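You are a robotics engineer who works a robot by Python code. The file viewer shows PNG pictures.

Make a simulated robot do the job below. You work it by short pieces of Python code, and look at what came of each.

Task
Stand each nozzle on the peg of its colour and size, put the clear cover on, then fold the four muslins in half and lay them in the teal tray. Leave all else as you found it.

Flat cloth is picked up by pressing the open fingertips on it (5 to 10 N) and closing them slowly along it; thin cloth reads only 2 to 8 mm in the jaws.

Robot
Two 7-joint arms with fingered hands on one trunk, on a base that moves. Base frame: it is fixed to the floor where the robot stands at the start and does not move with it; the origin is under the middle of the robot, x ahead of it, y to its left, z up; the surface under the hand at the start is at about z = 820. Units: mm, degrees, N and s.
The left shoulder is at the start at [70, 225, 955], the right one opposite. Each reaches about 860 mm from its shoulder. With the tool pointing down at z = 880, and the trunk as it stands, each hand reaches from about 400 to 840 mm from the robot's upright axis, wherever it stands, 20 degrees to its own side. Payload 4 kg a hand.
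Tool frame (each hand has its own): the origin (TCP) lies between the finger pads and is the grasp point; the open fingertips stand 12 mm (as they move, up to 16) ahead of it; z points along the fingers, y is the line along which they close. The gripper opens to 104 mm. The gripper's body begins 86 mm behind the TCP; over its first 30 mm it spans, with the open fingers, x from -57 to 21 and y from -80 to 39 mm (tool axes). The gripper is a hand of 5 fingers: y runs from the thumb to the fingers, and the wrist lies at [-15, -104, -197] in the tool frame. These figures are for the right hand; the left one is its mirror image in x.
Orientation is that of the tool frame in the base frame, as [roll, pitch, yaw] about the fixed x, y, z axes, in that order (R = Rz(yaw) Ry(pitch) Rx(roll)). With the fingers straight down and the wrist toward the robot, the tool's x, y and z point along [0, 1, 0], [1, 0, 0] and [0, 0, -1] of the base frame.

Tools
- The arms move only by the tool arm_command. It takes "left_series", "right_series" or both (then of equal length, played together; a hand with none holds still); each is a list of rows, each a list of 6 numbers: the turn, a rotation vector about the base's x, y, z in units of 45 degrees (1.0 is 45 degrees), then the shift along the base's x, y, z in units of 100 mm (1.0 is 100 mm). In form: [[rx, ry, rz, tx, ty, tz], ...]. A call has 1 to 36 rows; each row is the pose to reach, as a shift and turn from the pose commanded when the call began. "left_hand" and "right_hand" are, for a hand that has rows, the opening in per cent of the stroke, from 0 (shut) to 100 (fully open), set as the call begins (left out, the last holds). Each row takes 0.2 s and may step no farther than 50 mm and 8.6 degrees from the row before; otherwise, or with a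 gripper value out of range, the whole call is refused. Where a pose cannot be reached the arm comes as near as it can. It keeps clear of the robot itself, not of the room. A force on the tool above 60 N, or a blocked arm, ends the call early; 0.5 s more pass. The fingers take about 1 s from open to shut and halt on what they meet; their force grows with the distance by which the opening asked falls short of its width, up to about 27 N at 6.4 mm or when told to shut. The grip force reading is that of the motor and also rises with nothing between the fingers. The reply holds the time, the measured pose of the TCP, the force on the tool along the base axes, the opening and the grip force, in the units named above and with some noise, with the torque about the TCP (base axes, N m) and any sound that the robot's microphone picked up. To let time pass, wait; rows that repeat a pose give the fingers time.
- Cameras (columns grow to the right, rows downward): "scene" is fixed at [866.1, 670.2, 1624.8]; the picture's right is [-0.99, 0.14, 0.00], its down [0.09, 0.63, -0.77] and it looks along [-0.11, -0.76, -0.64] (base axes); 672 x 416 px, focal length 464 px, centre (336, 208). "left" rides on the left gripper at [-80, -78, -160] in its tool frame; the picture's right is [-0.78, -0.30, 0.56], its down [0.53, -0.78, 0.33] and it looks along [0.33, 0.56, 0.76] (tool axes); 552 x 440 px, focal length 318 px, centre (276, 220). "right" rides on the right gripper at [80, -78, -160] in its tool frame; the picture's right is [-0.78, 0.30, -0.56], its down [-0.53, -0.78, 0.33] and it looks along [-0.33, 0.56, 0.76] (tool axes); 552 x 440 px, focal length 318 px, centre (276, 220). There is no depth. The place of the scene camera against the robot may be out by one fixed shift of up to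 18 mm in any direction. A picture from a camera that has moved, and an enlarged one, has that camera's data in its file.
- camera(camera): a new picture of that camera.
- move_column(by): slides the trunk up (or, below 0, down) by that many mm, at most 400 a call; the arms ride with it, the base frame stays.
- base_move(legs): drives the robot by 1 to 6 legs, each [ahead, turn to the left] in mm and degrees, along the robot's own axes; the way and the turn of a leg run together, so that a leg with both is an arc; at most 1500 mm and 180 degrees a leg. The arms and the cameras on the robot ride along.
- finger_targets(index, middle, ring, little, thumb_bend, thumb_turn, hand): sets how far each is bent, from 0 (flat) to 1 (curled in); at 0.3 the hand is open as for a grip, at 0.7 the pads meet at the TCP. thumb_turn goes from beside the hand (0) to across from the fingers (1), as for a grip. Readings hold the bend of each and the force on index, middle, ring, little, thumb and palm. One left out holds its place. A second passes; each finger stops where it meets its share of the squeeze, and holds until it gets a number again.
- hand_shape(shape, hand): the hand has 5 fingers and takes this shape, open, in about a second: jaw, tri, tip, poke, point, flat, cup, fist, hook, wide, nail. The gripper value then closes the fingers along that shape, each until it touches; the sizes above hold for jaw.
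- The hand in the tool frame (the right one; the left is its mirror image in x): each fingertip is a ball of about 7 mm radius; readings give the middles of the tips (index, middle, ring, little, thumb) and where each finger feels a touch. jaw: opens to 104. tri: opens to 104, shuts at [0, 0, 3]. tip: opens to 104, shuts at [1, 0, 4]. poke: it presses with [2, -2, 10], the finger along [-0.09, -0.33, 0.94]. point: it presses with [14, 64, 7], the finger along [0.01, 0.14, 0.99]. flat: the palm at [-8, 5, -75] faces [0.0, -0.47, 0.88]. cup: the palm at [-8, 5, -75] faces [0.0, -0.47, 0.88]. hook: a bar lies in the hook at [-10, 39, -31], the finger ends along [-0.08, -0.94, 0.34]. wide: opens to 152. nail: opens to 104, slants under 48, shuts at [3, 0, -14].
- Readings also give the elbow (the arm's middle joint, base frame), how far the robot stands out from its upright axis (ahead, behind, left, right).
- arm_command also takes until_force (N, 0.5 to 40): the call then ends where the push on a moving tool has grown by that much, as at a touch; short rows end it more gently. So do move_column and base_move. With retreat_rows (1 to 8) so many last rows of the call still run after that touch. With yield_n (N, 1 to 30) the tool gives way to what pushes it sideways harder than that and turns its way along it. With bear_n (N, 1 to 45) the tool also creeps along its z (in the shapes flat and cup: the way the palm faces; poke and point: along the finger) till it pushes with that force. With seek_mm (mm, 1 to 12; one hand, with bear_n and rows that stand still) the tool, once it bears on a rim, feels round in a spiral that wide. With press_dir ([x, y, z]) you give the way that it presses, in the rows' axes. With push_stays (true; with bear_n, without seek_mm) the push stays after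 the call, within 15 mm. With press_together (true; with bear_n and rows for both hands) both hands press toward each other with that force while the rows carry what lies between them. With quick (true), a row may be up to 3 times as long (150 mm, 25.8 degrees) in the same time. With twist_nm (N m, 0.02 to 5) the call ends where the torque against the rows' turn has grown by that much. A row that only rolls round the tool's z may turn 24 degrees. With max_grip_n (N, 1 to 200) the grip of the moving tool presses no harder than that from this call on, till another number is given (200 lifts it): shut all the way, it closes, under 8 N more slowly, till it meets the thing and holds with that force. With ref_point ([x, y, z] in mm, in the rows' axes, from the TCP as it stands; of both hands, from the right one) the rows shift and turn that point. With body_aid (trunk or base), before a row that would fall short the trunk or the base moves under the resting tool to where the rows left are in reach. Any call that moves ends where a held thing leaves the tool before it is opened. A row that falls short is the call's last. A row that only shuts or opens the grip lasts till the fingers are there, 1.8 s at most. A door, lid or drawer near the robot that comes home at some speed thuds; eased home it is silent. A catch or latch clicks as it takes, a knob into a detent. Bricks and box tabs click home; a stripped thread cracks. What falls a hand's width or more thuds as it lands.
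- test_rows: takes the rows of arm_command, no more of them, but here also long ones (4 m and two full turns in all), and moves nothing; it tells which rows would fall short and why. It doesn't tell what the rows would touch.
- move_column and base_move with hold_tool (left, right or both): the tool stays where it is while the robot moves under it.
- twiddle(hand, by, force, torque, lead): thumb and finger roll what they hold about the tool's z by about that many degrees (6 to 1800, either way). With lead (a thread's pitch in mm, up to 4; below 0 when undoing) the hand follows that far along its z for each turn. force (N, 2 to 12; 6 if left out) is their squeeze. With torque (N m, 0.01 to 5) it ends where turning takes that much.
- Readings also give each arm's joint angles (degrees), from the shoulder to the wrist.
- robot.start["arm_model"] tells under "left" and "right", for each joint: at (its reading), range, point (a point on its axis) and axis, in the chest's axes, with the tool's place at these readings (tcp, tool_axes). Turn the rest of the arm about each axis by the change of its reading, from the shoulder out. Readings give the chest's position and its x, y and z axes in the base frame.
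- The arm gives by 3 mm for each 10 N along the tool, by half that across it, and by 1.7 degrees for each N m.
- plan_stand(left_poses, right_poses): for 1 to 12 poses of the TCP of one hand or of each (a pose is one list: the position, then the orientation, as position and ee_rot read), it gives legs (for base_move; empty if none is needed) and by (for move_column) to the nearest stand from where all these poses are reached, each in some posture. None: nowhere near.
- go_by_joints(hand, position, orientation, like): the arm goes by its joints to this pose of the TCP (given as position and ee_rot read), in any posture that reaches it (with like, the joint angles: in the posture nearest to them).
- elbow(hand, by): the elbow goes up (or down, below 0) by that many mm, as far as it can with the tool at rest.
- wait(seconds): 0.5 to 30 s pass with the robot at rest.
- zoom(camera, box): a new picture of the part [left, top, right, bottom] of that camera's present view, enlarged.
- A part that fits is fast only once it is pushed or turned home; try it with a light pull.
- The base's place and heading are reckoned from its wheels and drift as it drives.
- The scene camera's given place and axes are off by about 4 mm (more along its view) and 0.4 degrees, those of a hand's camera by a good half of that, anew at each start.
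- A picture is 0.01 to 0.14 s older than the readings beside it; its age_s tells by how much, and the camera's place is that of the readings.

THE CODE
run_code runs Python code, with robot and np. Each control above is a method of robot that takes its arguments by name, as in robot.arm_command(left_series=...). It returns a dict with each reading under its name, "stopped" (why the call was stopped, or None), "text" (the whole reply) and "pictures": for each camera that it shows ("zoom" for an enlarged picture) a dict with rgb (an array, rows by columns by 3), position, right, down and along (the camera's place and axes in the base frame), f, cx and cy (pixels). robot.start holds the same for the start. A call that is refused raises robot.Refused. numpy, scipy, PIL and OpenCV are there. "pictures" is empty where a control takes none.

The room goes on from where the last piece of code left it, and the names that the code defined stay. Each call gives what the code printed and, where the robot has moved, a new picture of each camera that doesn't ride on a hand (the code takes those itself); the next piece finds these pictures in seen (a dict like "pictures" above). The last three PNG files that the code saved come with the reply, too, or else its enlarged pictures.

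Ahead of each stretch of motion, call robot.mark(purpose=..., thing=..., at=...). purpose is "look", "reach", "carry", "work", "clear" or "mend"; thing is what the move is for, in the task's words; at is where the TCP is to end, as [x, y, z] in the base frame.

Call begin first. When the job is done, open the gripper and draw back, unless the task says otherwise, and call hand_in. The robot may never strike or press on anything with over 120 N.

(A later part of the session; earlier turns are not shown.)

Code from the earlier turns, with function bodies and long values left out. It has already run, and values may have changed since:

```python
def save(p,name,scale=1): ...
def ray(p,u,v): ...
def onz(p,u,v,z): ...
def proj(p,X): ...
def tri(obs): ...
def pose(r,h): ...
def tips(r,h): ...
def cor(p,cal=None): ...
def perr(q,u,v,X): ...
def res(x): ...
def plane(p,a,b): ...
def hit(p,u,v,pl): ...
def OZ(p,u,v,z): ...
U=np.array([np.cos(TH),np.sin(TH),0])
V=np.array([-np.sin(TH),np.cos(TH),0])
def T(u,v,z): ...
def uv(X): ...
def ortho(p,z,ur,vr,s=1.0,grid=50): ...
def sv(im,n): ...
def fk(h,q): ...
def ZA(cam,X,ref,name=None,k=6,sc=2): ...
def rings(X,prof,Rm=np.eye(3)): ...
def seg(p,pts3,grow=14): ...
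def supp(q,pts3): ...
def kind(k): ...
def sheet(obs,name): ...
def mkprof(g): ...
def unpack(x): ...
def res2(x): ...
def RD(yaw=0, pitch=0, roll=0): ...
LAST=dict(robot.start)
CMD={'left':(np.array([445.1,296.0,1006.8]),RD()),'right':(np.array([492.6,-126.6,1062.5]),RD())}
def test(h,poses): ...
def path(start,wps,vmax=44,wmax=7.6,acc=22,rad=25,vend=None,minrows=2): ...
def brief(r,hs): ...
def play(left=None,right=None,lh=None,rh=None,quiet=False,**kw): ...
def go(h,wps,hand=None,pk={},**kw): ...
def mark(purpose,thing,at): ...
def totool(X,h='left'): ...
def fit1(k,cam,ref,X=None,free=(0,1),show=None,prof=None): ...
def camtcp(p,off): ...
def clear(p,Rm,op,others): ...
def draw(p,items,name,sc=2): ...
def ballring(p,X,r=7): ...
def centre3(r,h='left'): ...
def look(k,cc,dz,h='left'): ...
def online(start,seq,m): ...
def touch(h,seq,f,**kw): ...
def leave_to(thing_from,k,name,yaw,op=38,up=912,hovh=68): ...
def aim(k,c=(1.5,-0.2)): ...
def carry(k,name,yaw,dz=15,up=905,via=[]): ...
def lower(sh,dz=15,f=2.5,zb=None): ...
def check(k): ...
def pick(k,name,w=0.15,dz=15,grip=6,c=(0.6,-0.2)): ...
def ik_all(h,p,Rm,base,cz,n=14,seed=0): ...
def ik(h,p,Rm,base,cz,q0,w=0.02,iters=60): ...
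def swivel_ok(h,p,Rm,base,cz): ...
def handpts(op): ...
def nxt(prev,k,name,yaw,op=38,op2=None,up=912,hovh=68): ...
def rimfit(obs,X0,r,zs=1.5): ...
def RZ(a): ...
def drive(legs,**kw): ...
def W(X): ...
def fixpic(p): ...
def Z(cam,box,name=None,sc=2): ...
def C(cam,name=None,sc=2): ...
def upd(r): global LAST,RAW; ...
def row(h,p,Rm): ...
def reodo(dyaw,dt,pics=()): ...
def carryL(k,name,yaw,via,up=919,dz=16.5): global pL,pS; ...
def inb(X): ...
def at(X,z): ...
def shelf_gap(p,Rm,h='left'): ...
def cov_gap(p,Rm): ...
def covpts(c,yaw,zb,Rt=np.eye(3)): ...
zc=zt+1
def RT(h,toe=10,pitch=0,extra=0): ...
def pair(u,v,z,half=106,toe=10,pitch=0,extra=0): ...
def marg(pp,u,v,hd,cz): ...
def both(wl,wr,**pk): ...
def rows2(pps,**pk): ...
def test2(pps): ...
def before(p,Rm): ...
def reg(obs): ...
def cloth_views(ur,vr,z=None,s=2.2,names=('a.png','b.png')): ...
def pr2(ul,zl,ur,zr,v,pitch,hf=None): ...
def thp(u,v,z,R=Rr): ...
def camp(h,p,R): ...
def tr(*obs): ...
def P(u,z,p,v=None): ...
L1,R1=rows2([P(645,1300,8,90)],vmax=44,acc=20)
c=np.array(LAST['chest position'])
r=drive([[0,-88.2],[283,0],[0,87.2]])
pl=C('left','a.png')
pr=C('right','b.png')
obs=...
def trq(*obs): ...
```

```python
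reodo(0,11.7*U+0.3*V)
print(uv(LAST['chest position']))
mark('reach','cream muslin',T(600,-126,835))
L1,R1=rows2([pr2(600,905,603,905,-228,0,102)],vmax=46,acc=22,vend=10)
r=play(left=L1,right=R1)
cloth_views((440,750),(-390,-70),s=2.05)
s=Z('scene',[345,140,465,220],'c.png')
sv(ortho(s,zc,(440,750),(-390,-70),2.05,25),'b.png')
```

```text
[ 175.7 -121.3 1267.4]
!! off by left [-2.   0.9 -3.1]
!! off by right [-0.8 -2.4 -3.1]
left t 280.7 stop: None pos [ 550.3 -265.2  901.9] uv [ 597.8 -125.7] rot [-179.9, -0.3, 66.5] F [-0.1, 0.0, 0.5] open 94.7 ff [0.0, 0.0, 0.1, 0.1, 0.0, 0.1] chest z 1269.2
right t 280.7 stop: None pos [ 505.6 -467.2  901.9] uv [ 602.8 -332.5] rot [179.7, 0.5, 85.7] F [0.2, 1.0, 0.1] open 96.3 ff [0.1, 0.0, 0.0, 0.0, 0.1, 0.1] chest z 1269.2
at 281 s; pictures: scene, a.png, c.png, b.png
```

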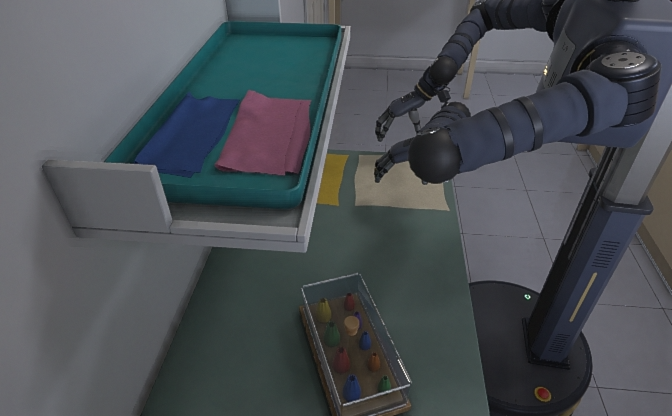

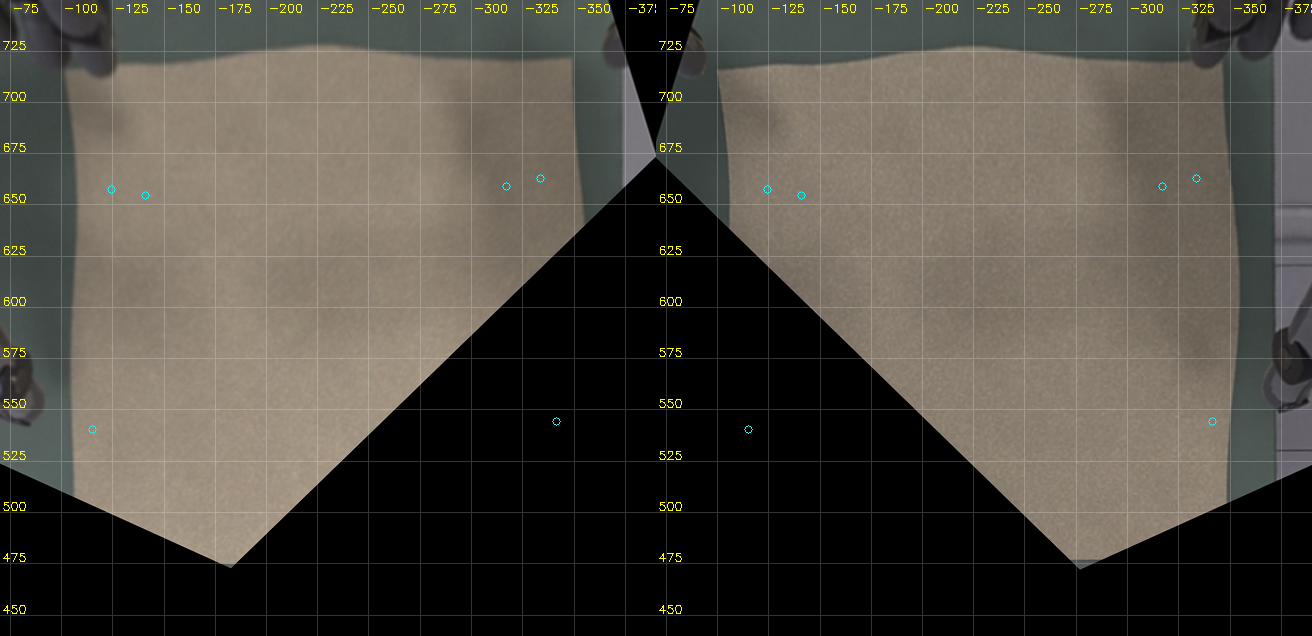

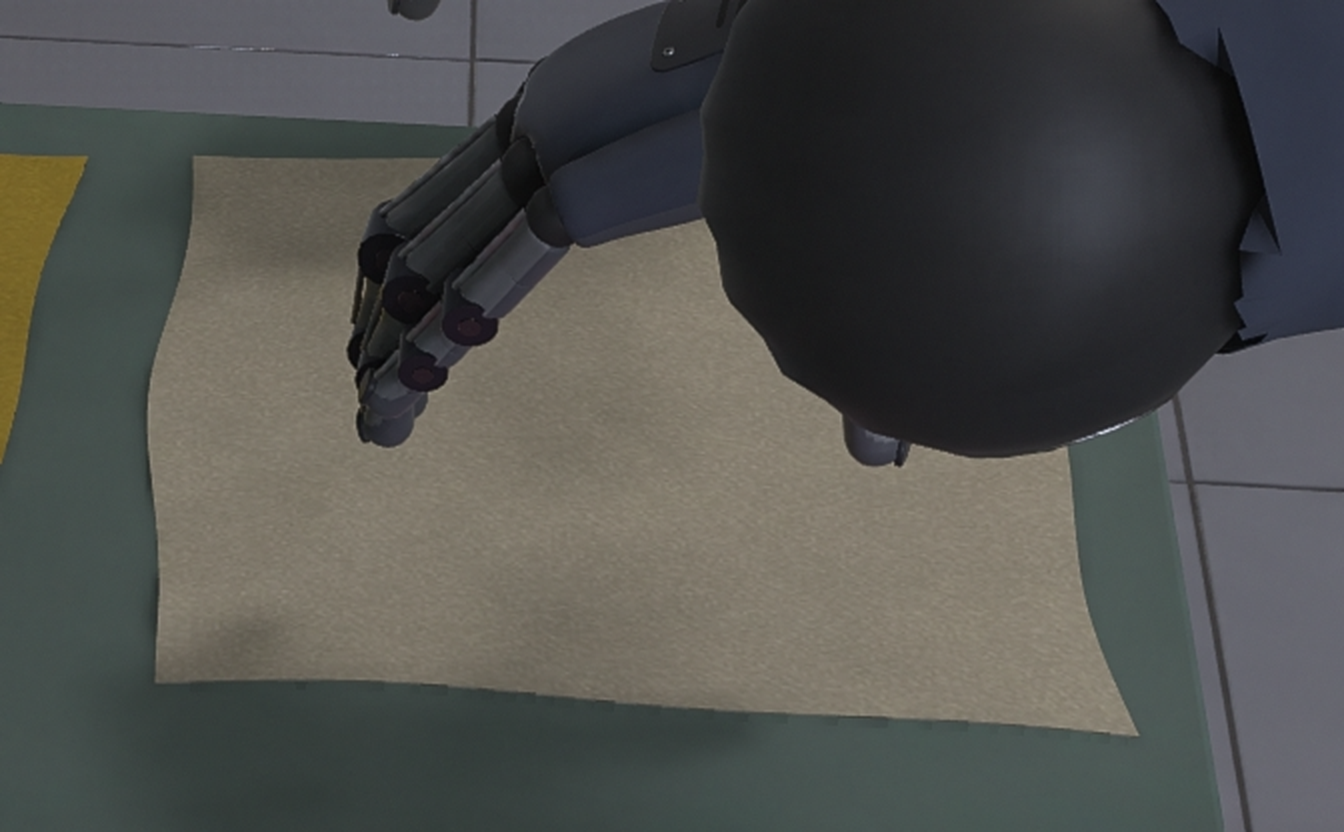

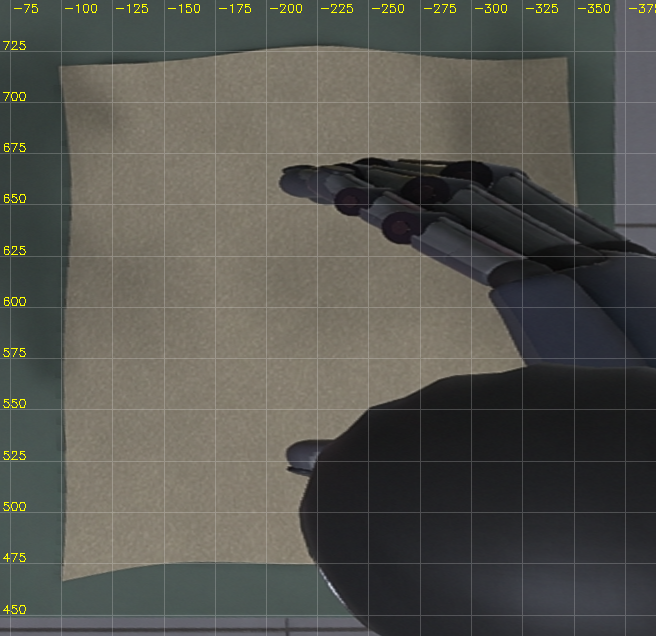

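```python
L1,R1=rows2([pr2(603,836,604,836,-227.5,0,101.5)],vmax=30,acc=18,vend=5)
r=play(left=L1,right=R1)
mark('work','cream muslin',T(602,-126,831))
r=play(left=[CMD['left']]*5,right=[CMD['right']]*5,bear_n=7)
for h in ('left','right'): print(uv(tips(LAST,h)).round(1)[[0,1,4]])
r=play(left=[CMD['left']]*10,right=[CMD['right']]*10,lh=0,rh=0,bear_n=6,max_grip_n=7.9)
for h in ('left','right'): print(uv(tips(LAST,h)).round(1)[[0,1,4]])
cloth_views((440,750),(-390,-70),s=2.05)
s=Z('scene',[345,140,465,220],'c.png')
```

```text
!! off by right [ 0.2 -2.9 -4.2]
left t 284.8 stop: None pos [ 553.9 -265.3  834.3] uv [ 601.3 -124.9] rot [180.0, -0.5, 66.4] F [-0.5, 0.5, 0.0] open 94.7 ff [0.0, 0.1, 0.0, 0.0, 0.0, 0.0] chest z 1269.0
right t 284.8 stop: None pos [ 507.8 -467.   831.8] uv [ 604.9 -331.8] rot [179.7, 0.6, 85.8] F [0.6, 0.1, -0.3] open 96.3 ff [0.0, 0.1, 0.0, 0.1, 0.1, 0.1] chest z 1269.0
left t 286.3 stop: None pos [ 553.8 -265.5  831.5] uv [ 601.3 -125.1] rot [179.4, -0.3, 66.5] F [-0.5, 0.7, 6.3] open 94.2 ff [0.0, 0.1, 0.0, 0.0, 0.1, 0.0] chest z 1267.8
right t 286.3 stop: None pos [ 507.5 -464.8  830.9] uv [ 604.1 -329.7] rot [178.9, 0.2, 85.6] F [-3.0, -0.7, 8.4] open 94.4 ff [0.1, 0.0, 0.1, 0.1, 0.0, 0.0] chest z 1267.8
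[[ 658.  -140.6  829.5]
 [ 660.9 -124.   828.9]
 [ 543.8 -114.6  829.7]]
[[ 660.4 -314.2  829.4]
 [ 664.  -331.2  827.8]
 [ 545.5 -338.8  828.6]]
left t 288.9 stop: None pos [ 552.8 -265.4  832.5] uv [ 600.3 -125.2] rot [-179.9, -0.2, 66.5] F [-0.8, 0.8, 5.4] open 69.2 ff [0.1, 0.1, 0.1, 0.0, 0.0, 0.1] chest z 1267.8
right t 288.9 stop: None pos [ 507.2 -465.1  832. ] uv [ 603.8 -330.1] rot [179.6, 0.0, 85.8] F [-1.3, 0.4, 7.5] open 78.2 ff [0.0, 0.0, 0.0, 0.0, 0.2, 0.1] chest z 1267.8
[[ 639.9 -137.9  828.8]
 [ 657.9 -123.6  829.2]
 [ 567.  -119.2  829.6]]
[[ 630.7 -319.1  828.5]
 [ 655.8 -331.9  829.1]
 [ 553.5 -339.3  827.1]]
at 289 s; pictures: scene, a.png, c.png
```

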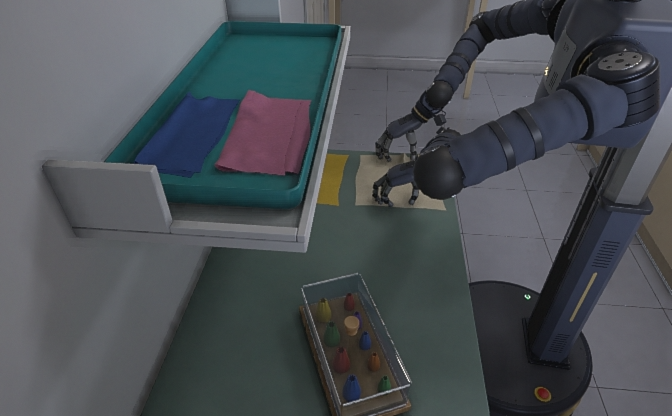

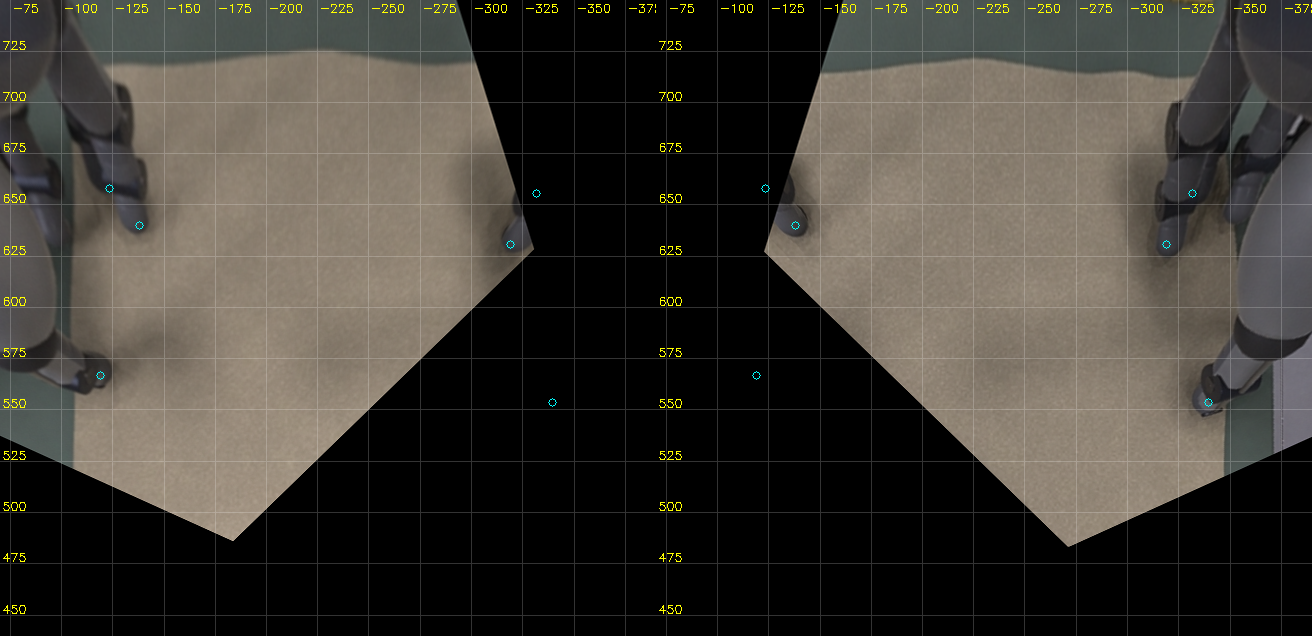

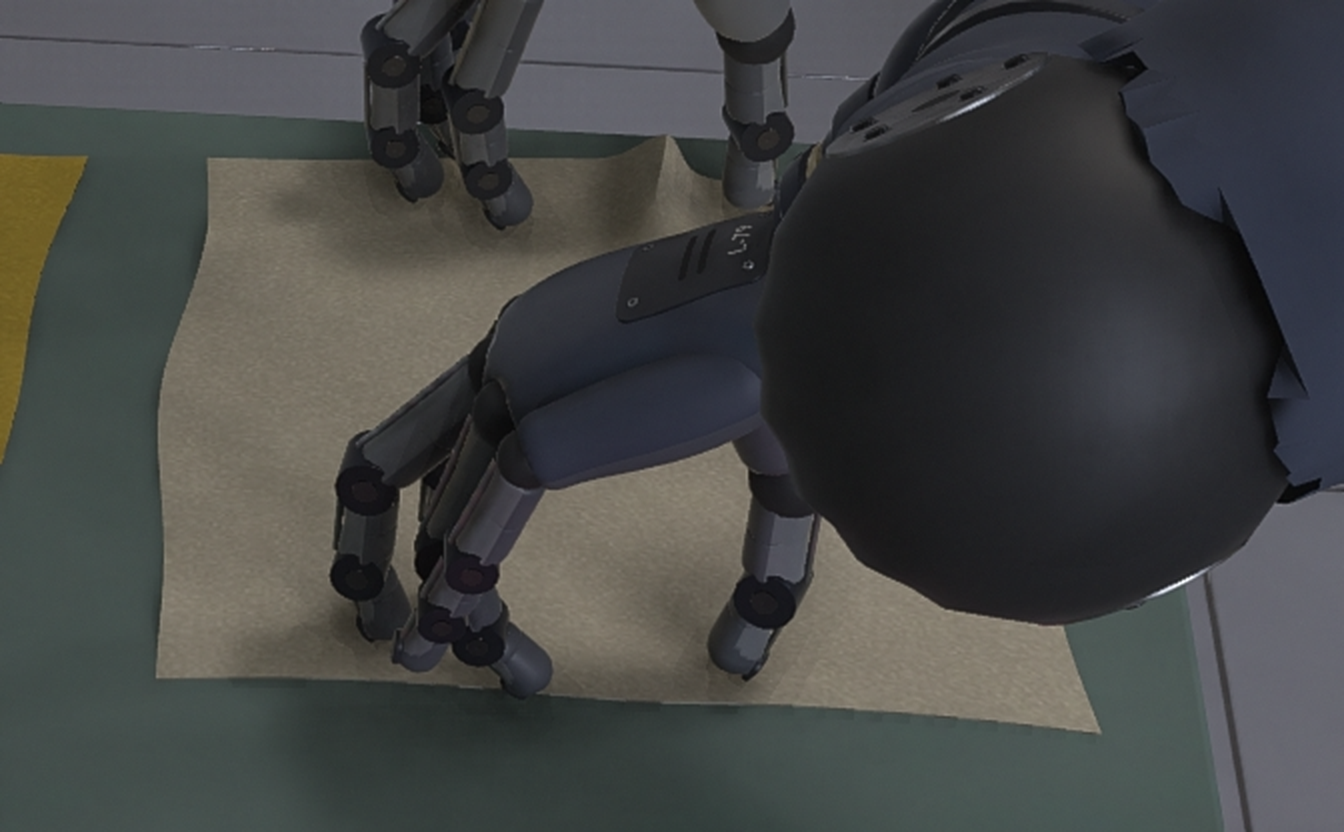

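```python
r=play(left=[CMD['left']]*8,right=[CMD['right']]*8,lh=0,rh=0,bear_n=4,max_grip_n=7.9)
for h in ('left','right'): print(uv(tips(LAST,h)).round(1)[[0,1,4]])
cloth_views((440,750),(-390,-70),s=2.05)
s=Z('scene',[345,140,465,220],'c.png')
```

```text
left t 294.5 stop: None pos [ 555.  -265.3  831.6] uv [ 602.4 -124.6] rot [179.8, -0.3, 66.3] F [1.9, -1.2, 3.5] open 35.4 ff [0.0, 0.0, 0.1, 0.0, 0.0, 0.0] chest z 1268.8
right t 294.5 stop: None pos [ 507.5 -464.8  831.3] uv [ 604.1 -329.7] rot [179.6, 0.0, 85.8] F [-0.1, 0.1, 4.2] open 11.2 ff [0.0, 0.0, 0.0, 0.1, 0.1, 0.1] chest z 1268.8
[[ 619.9 -133.8  828.1]
 [ 643.5 -120.   828.1]
 [ 594.4 -125.8  831.8]]
[[ 602.5 -324.7  827.9]
 [ 620.2 -337.6  828.2]
 [ 588.6 -331.8  828.5]]
at 294 s; pictures: scene, a.png, c.png
```

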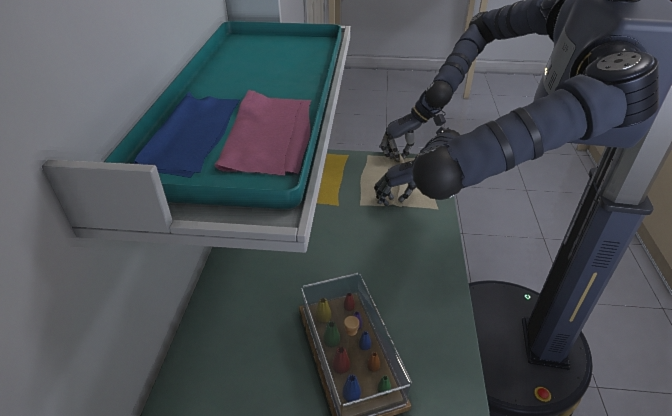

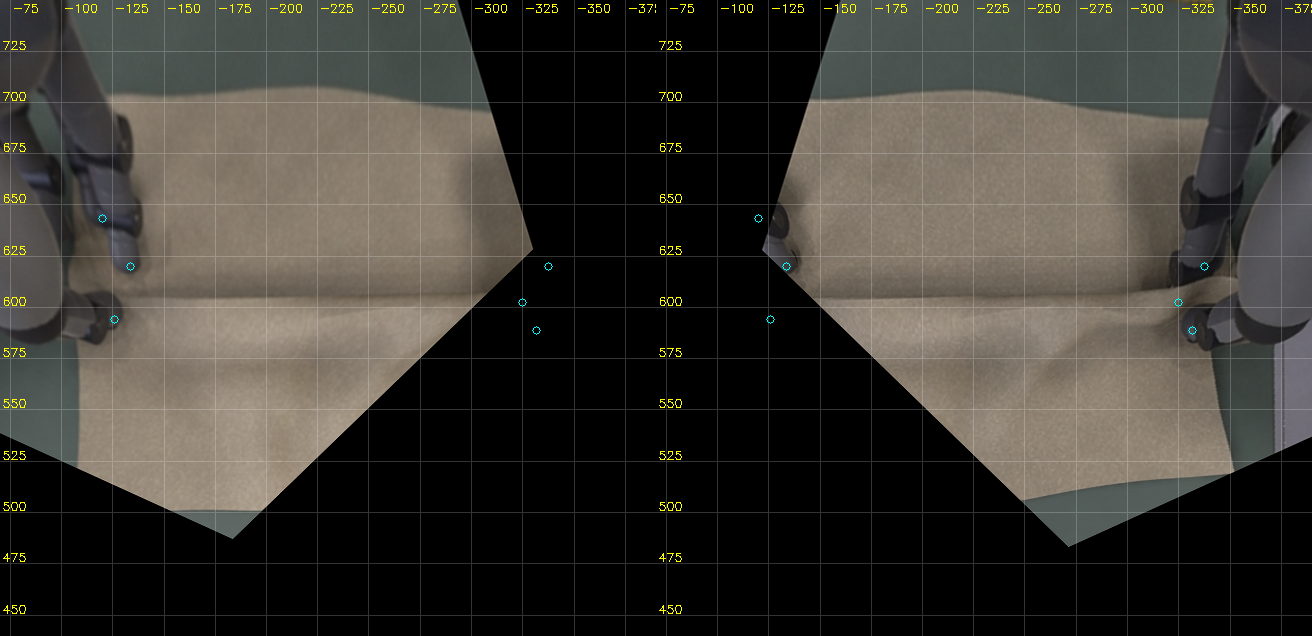

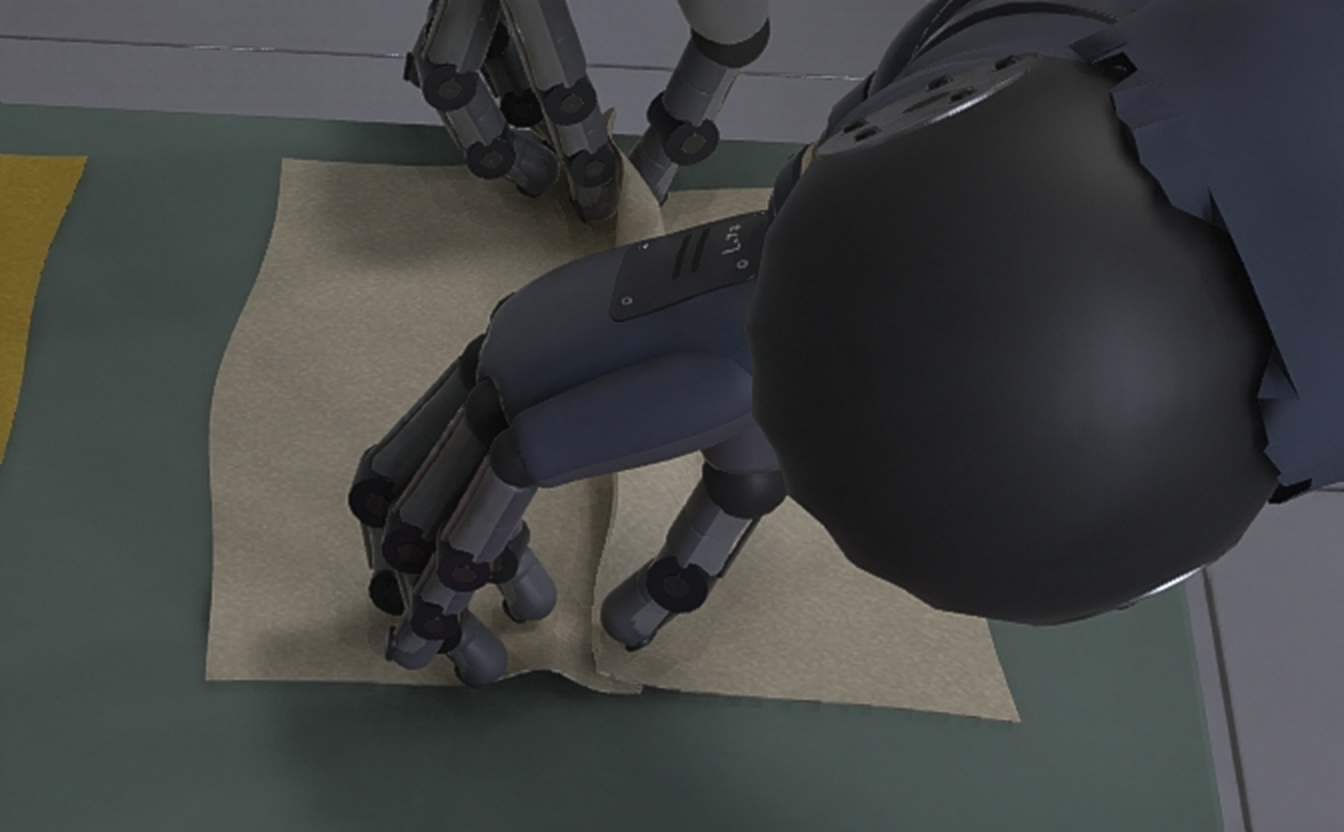

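```python
s1=Z('scene',[378,178,422,212],'a.png')
s2=Z('scene',[378,140,422,174],'b.png')
s=Z('scene',[345,140,465,220])
sv(ortho(s,zc,(440,750),(-390,-70),2.5,25),'c.png')
```

```text
at 294 s; pictures: a.png, b.png, c.png
```

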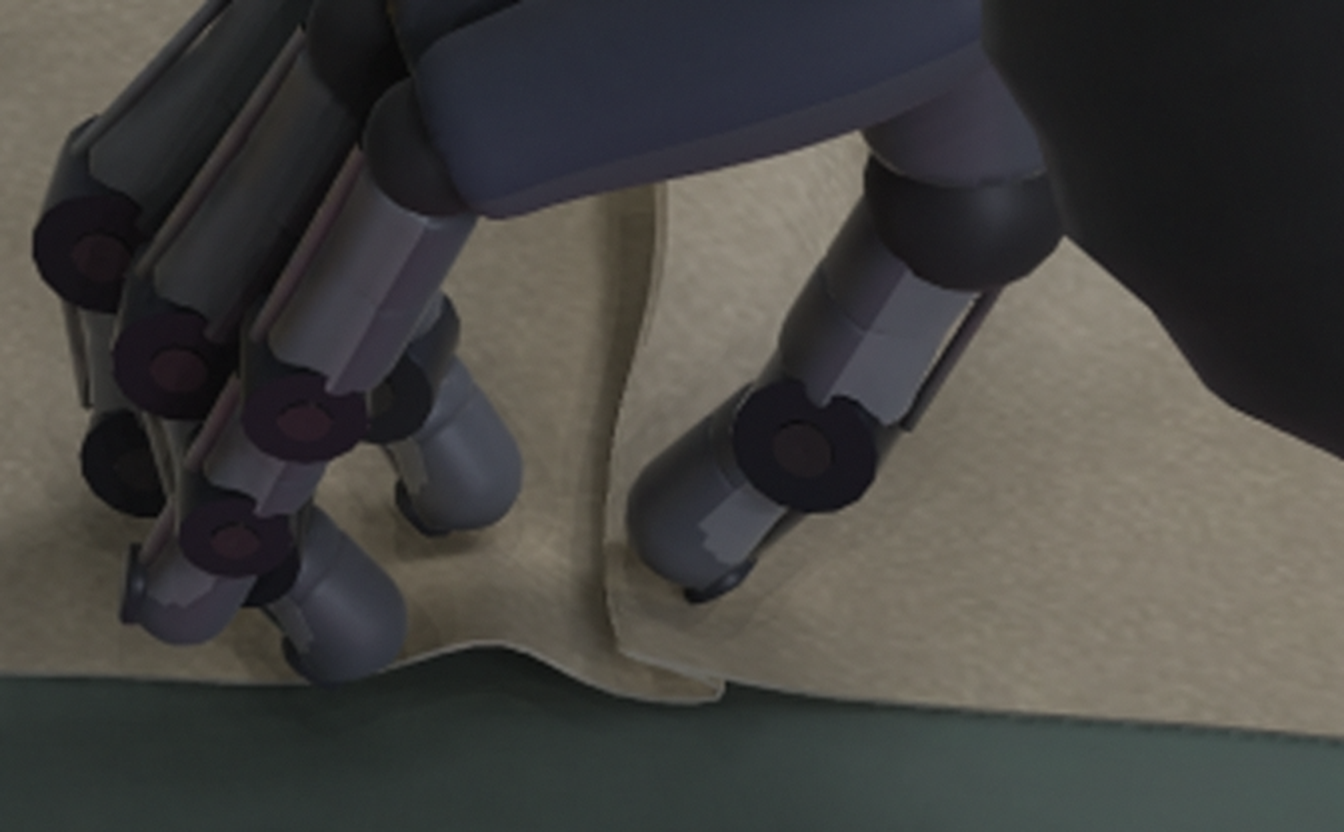

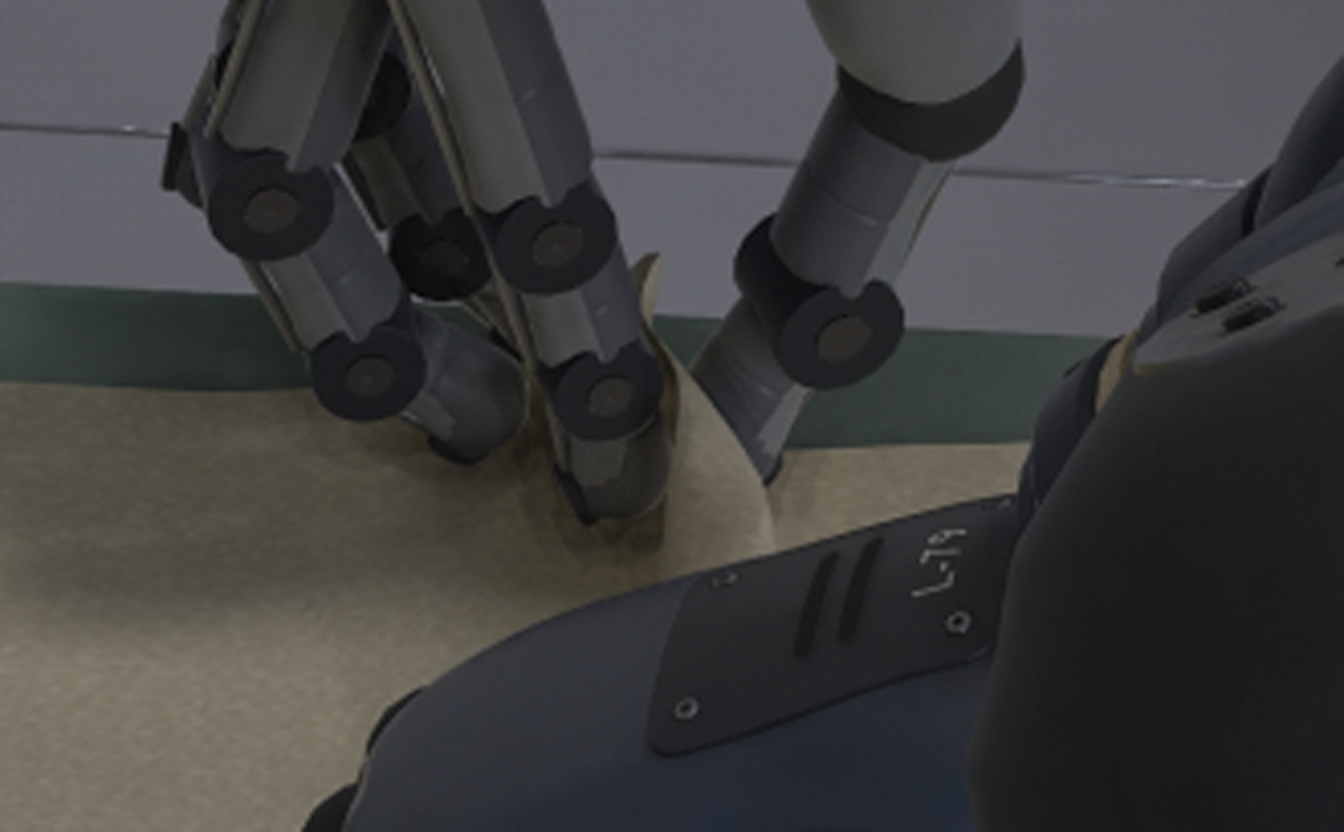

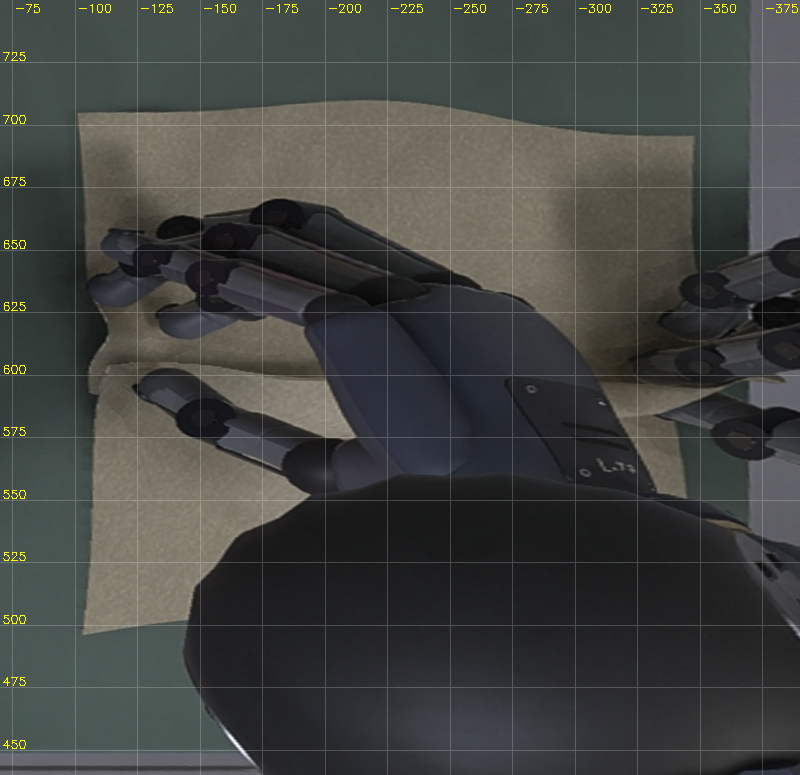

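```python
mark('mend','cream muslin',T(602,-126,831))
r=play(left=[CMD['left']]*4,right=[CMD['right']]*4,lh=58,rh=52,bear_n=3.5)
for h in ('left','right'): print(uv(tips(LAST,h)).round(1)[[0,1,4]])
cloth_views((440,750),(-390,-70),s=2.05)
s=Z('scene',[345,140,465,220],'b.png')
sv(ortho(s,zc,(440,750),(-390,-70),2.5,25),'c.png')
```

```text
left t 296.8 stop: None pos [ 555.1 -265.7  833.2] uv [ 602.6 -125. ] rot [179.9, -0.3, 66.4] F [2.5, -0.8, 3.0] open 47.1 ff [0.0, 0.1, 0.0, 0.0, 0.0, 0.1] chest z 1268.7
right t 296.8 stop: None pos [ 507.5 -463.7  833.5] uv [ 603.8 -328.6] rot [179.7, 0.0, 85.7] F [1.2, 1.0, 2.6] open 56.3 ff [0.0, 0.0, 0.0, 0.1, 0.0, 0.1] chest z 1268.7
[[ 630.8 -136.5  828.9]
 [ 636.7 -119.7  829.2]
 [ 571.5 -119.2  830.1]]
[[ 636.1 -316.9  829.6]
 [ 640.6 -333.9  830.1]
 [ 568.  -335.   830.1]]
at 297 s; pictures: scene, a.png, b.png, c.png
```

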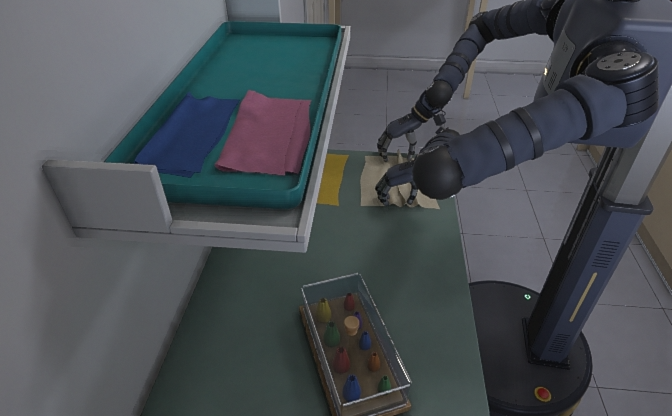

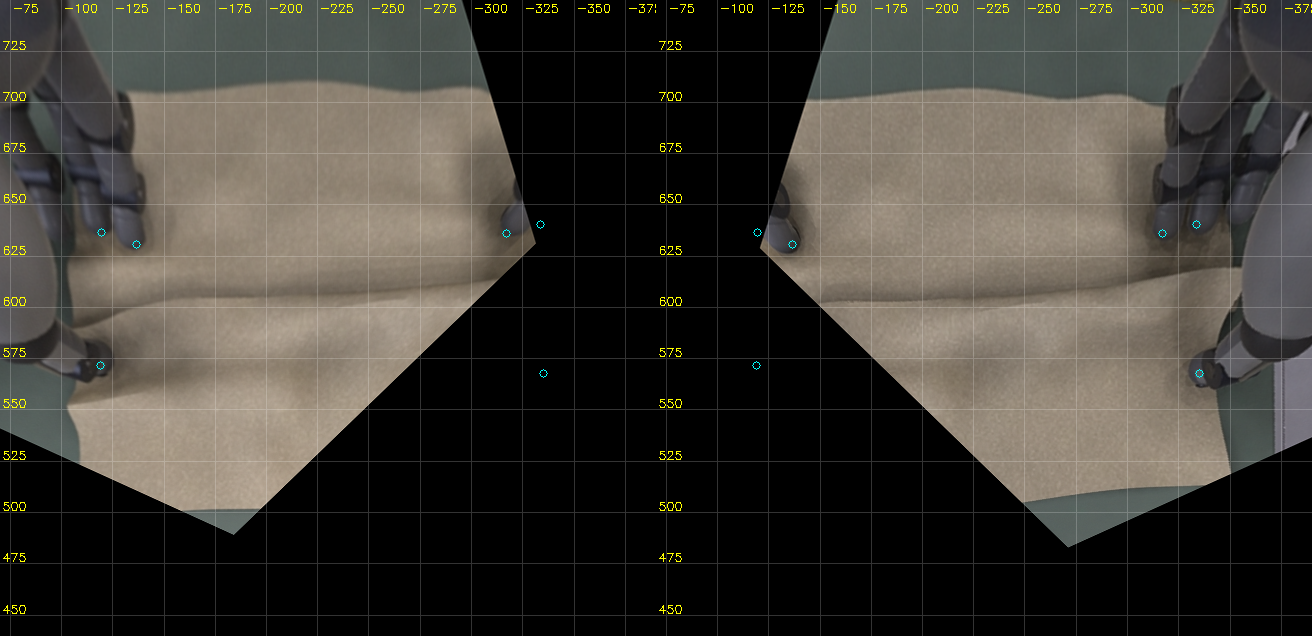

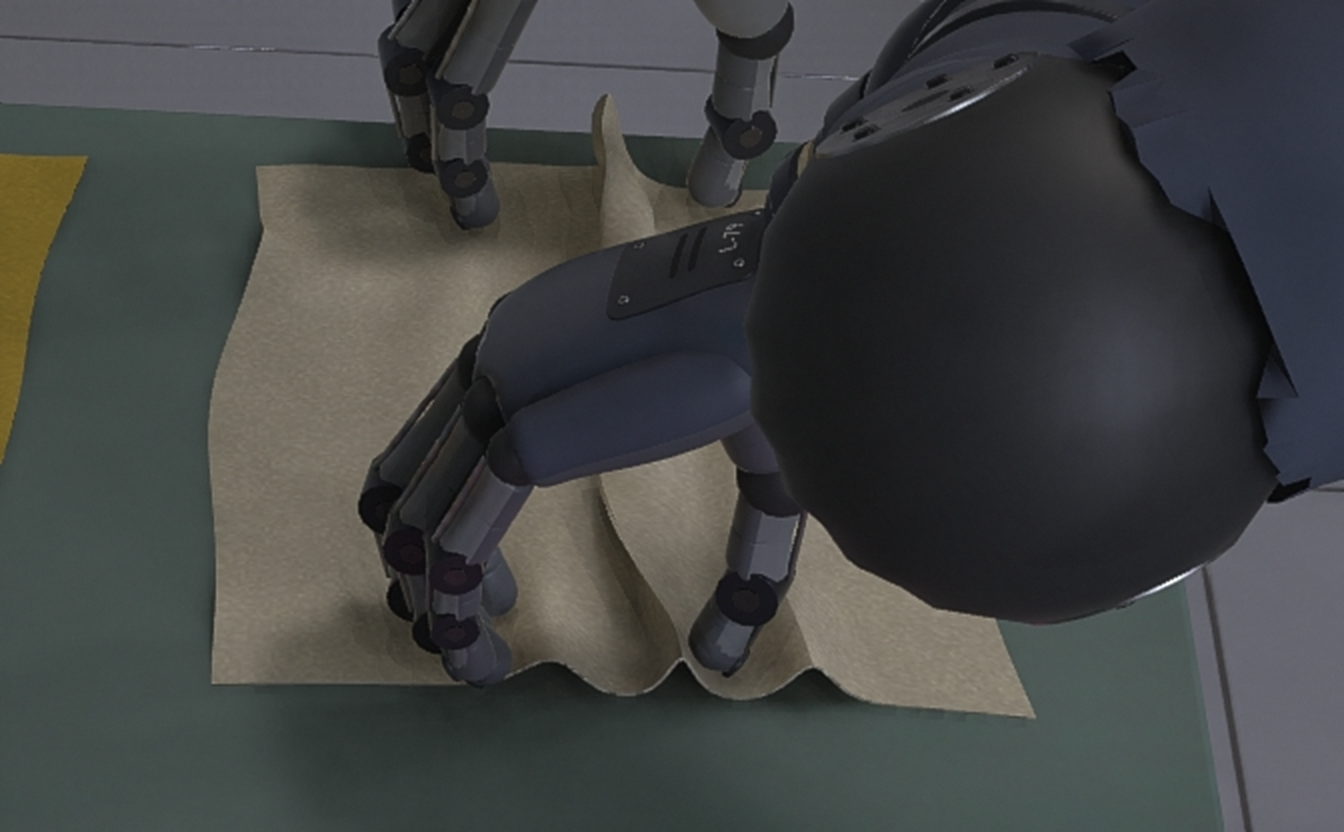

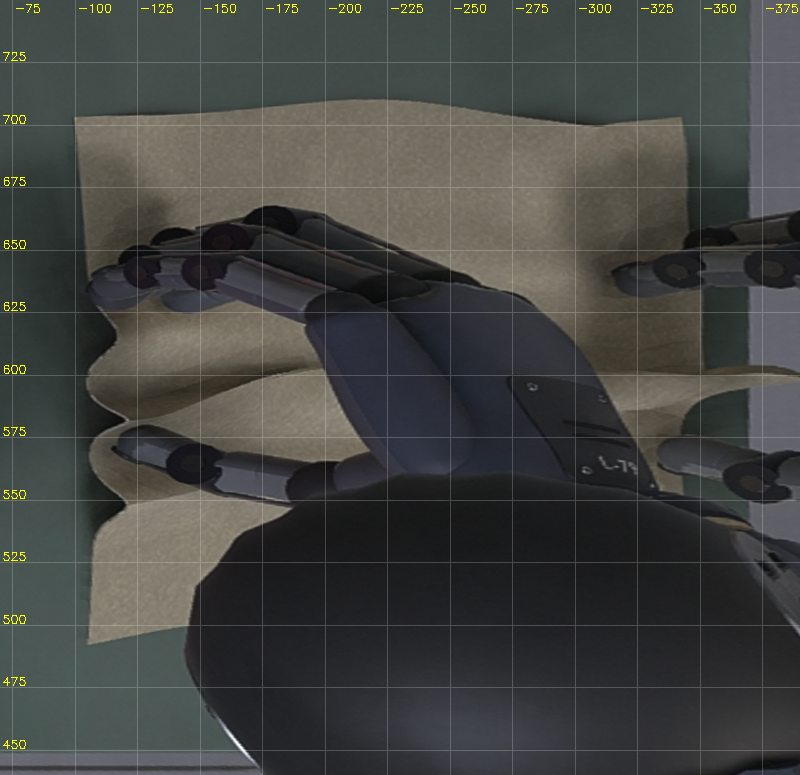

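```python
pl0,Rl0=CMD['left'];pr0,Rr0=CMD['right']
up=np.array([0,0,5.])
Rl1=RT('left',10,1);Rr1=RT('right',10,0)
r=play(left=[(pl0+up,Rl0)],right=[(pr0+up,Rr0)])
tl=T(597,-125.5,837.5);tr_=T(607,-329,837.5)
r=play(left=[(tl,Rl1)]*2+[(tl-[0,0,3],Rl1)],right=[(tr_,Rr1)]*2+[(tr_-[0,0,2.5],Rr1)],lh=50,rh=28)
r=play(left=[CMD['left']]*4,right=[CMD['right']]*4,bear_n=6)
for h in ('left','right'): print(uv(tips(LAST,h)).round(1)[[0,1,4]])
cloth_views((440,750),(-390,-70),s=2.05)
s=Z('scene',[345,140,465,220],'b.png')
```

```text
left t 297.8 stop: stopped in row 1 (right hand): the held thing left the tool; the commanded pose is now the measured one pos [ 554.6 -264.1  834.2] uv [ 601.7 -123.6] rot [-179.7, -0.3, 66.5] F [0.5, 0.2, -0.4] open 57.8 ff [0.0, 0.0, 0.1, 0.0, 0.0, 0.1] chest z 1268.7
right t 297.8 stop: stopped in row 1 (right hand): the held thing left the tool; the commanded pose is now the measured one pos [ 507.4 -465.3  836.2] uv [ 604.1 -330.2] rot [179.9, 0.0, 85.7] F [0.0, 0.2, 0.0] open 53.4 ff [0.1, 0.1, 0.1, 0.1, 0.0, 0.1] chest z 1268.7
left t 298.9 stop: None pos [ 548.5 -264.6  835.8] uv [ 595.9 -125.5] rot [179.3, -0.1, 66.0] F [0.4, 0.3, -0.5] open 51.5 ff [0.0, 0.0, 0.1, 0.1, 0.0, 0.1] chest z 1268.8
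right t 298.9 stop: None pos [ 509.5 -465.1  835. ] uv [ 606.1 -329.5] rot [179.9, 0.0, 86.2] F [0.3, 0.3, -0.5] open 32.0 ff [0.0, 0.0, 0.0, 0.0, 0.1, 0.0] chest z 1268.8
left t 300.2 stop: None pos [ 549.  -265.7  832.5] uv [ 596.7 -126.5] rot [179.2, 0.0, 66.0] F [-0.1, -0.4, 6.6] open 51.8 ff [0.0, 0.1, 0.0, 0.0, 0.0, 0.1] chest z 1269.1
right t 300.2 stop: None pos [ 510.5 -463.3  833.3] uv [ 606.6 -327.5] rot [179.8, 0.0, 86.3] F [0.4, -0.6, 8.5] open 28.5 ff [0.1, 0.0, 0.0, 0.0, 0.0, 0.0] chest z 1269.1
[[ 628.7 -138.6  828.5]
 [ 631.3 -121.4  828.5]
 [ 562.9 -120.4  829. ]]
[[ 627.3 -318.5  829.1]
 [ 629.7 -334.8  828.8]
 [ 585.  -331.9  830.5]]
at 300 s; pictures: scene, a.png, b.png
```

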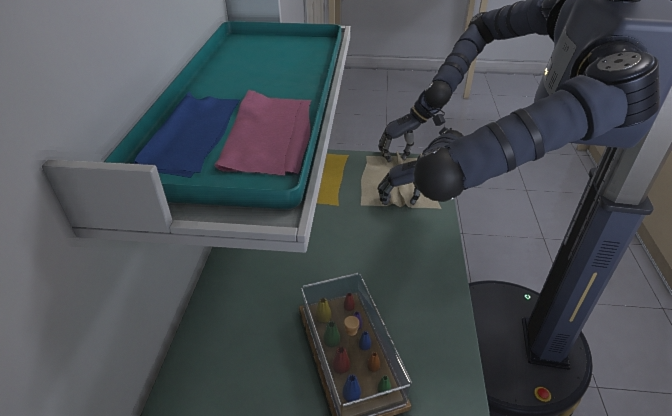

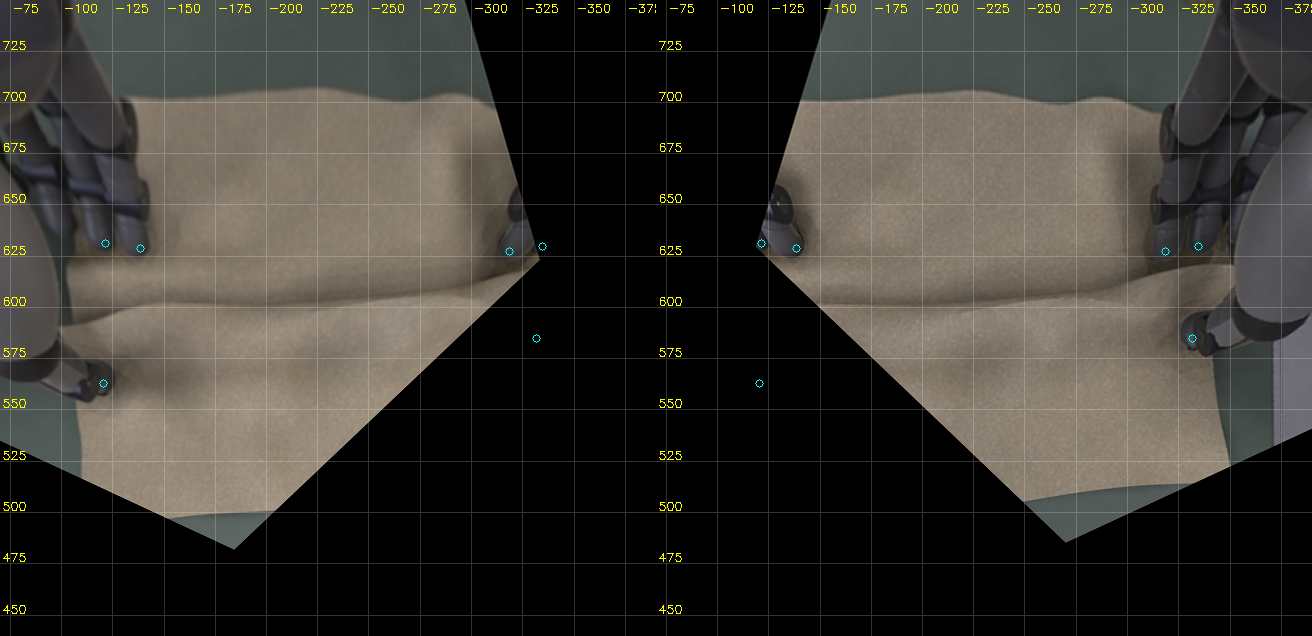

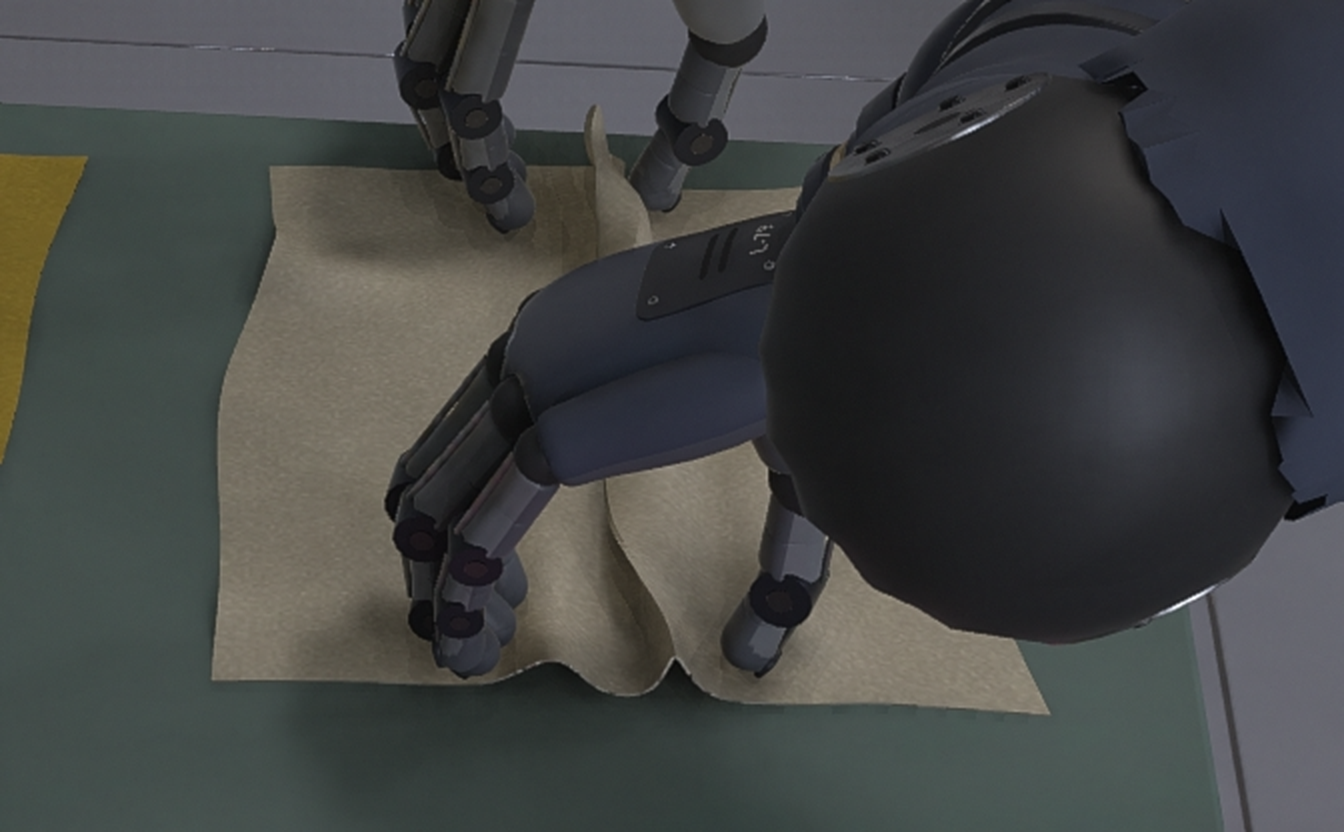

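```python
mark('work','cream muslin',T(597,-126,832))
r=play(left=[CMD['left']]*9,right=[CMD['right']]*9,lh=0,rh=0,bear_n=4,max_grip_n=7.9)
for h in ('left','right'): print(uv(tips(LAST,h)).round(1)[[0,1,4]])
cloth_views((440,750),(-390,-70),s=2.05)
s=Z('scene',[345,140,465,220],'b.png')
sv(ortho(s,zc,(440,750),(-390,-70),2.5,25),'c.png')
```

```text
left t 302.5 stop: None pos [ 551.8 -266.2  832.9] uv [ 599.5 -126.3] rot [179.0, -0.1, 66.1] F [2.8, -1.1, 3.9] open 13.0 ff [0.0, 0.1, 0.1, 0.0, 0.0, 0.0] chest z 1269.0
right t 302.5 stop: None pos [ 509.  -464.2  832.8] uv [ 605.4 -328.8] rot [-180.0, 0.0, 86.3] F [-1.9, 0.3, 3.3] open 0.0 ff [0.0, 0.0, 0.0, 0.0, 0.0, 0.1] chest z 1269.0
[[ 600.  -132.1  828.6]
 [ 605.1 -116.8  827.6]
 [ 567.1 -119.6  829.7]]
[[ 605.1 -324.   829.9]
 [ 607.9 -338.5  829.1]
 [ 592.5 -331.3  829.5]]
at 303 s; pictures: scene, a.png, b.png, c.png
```

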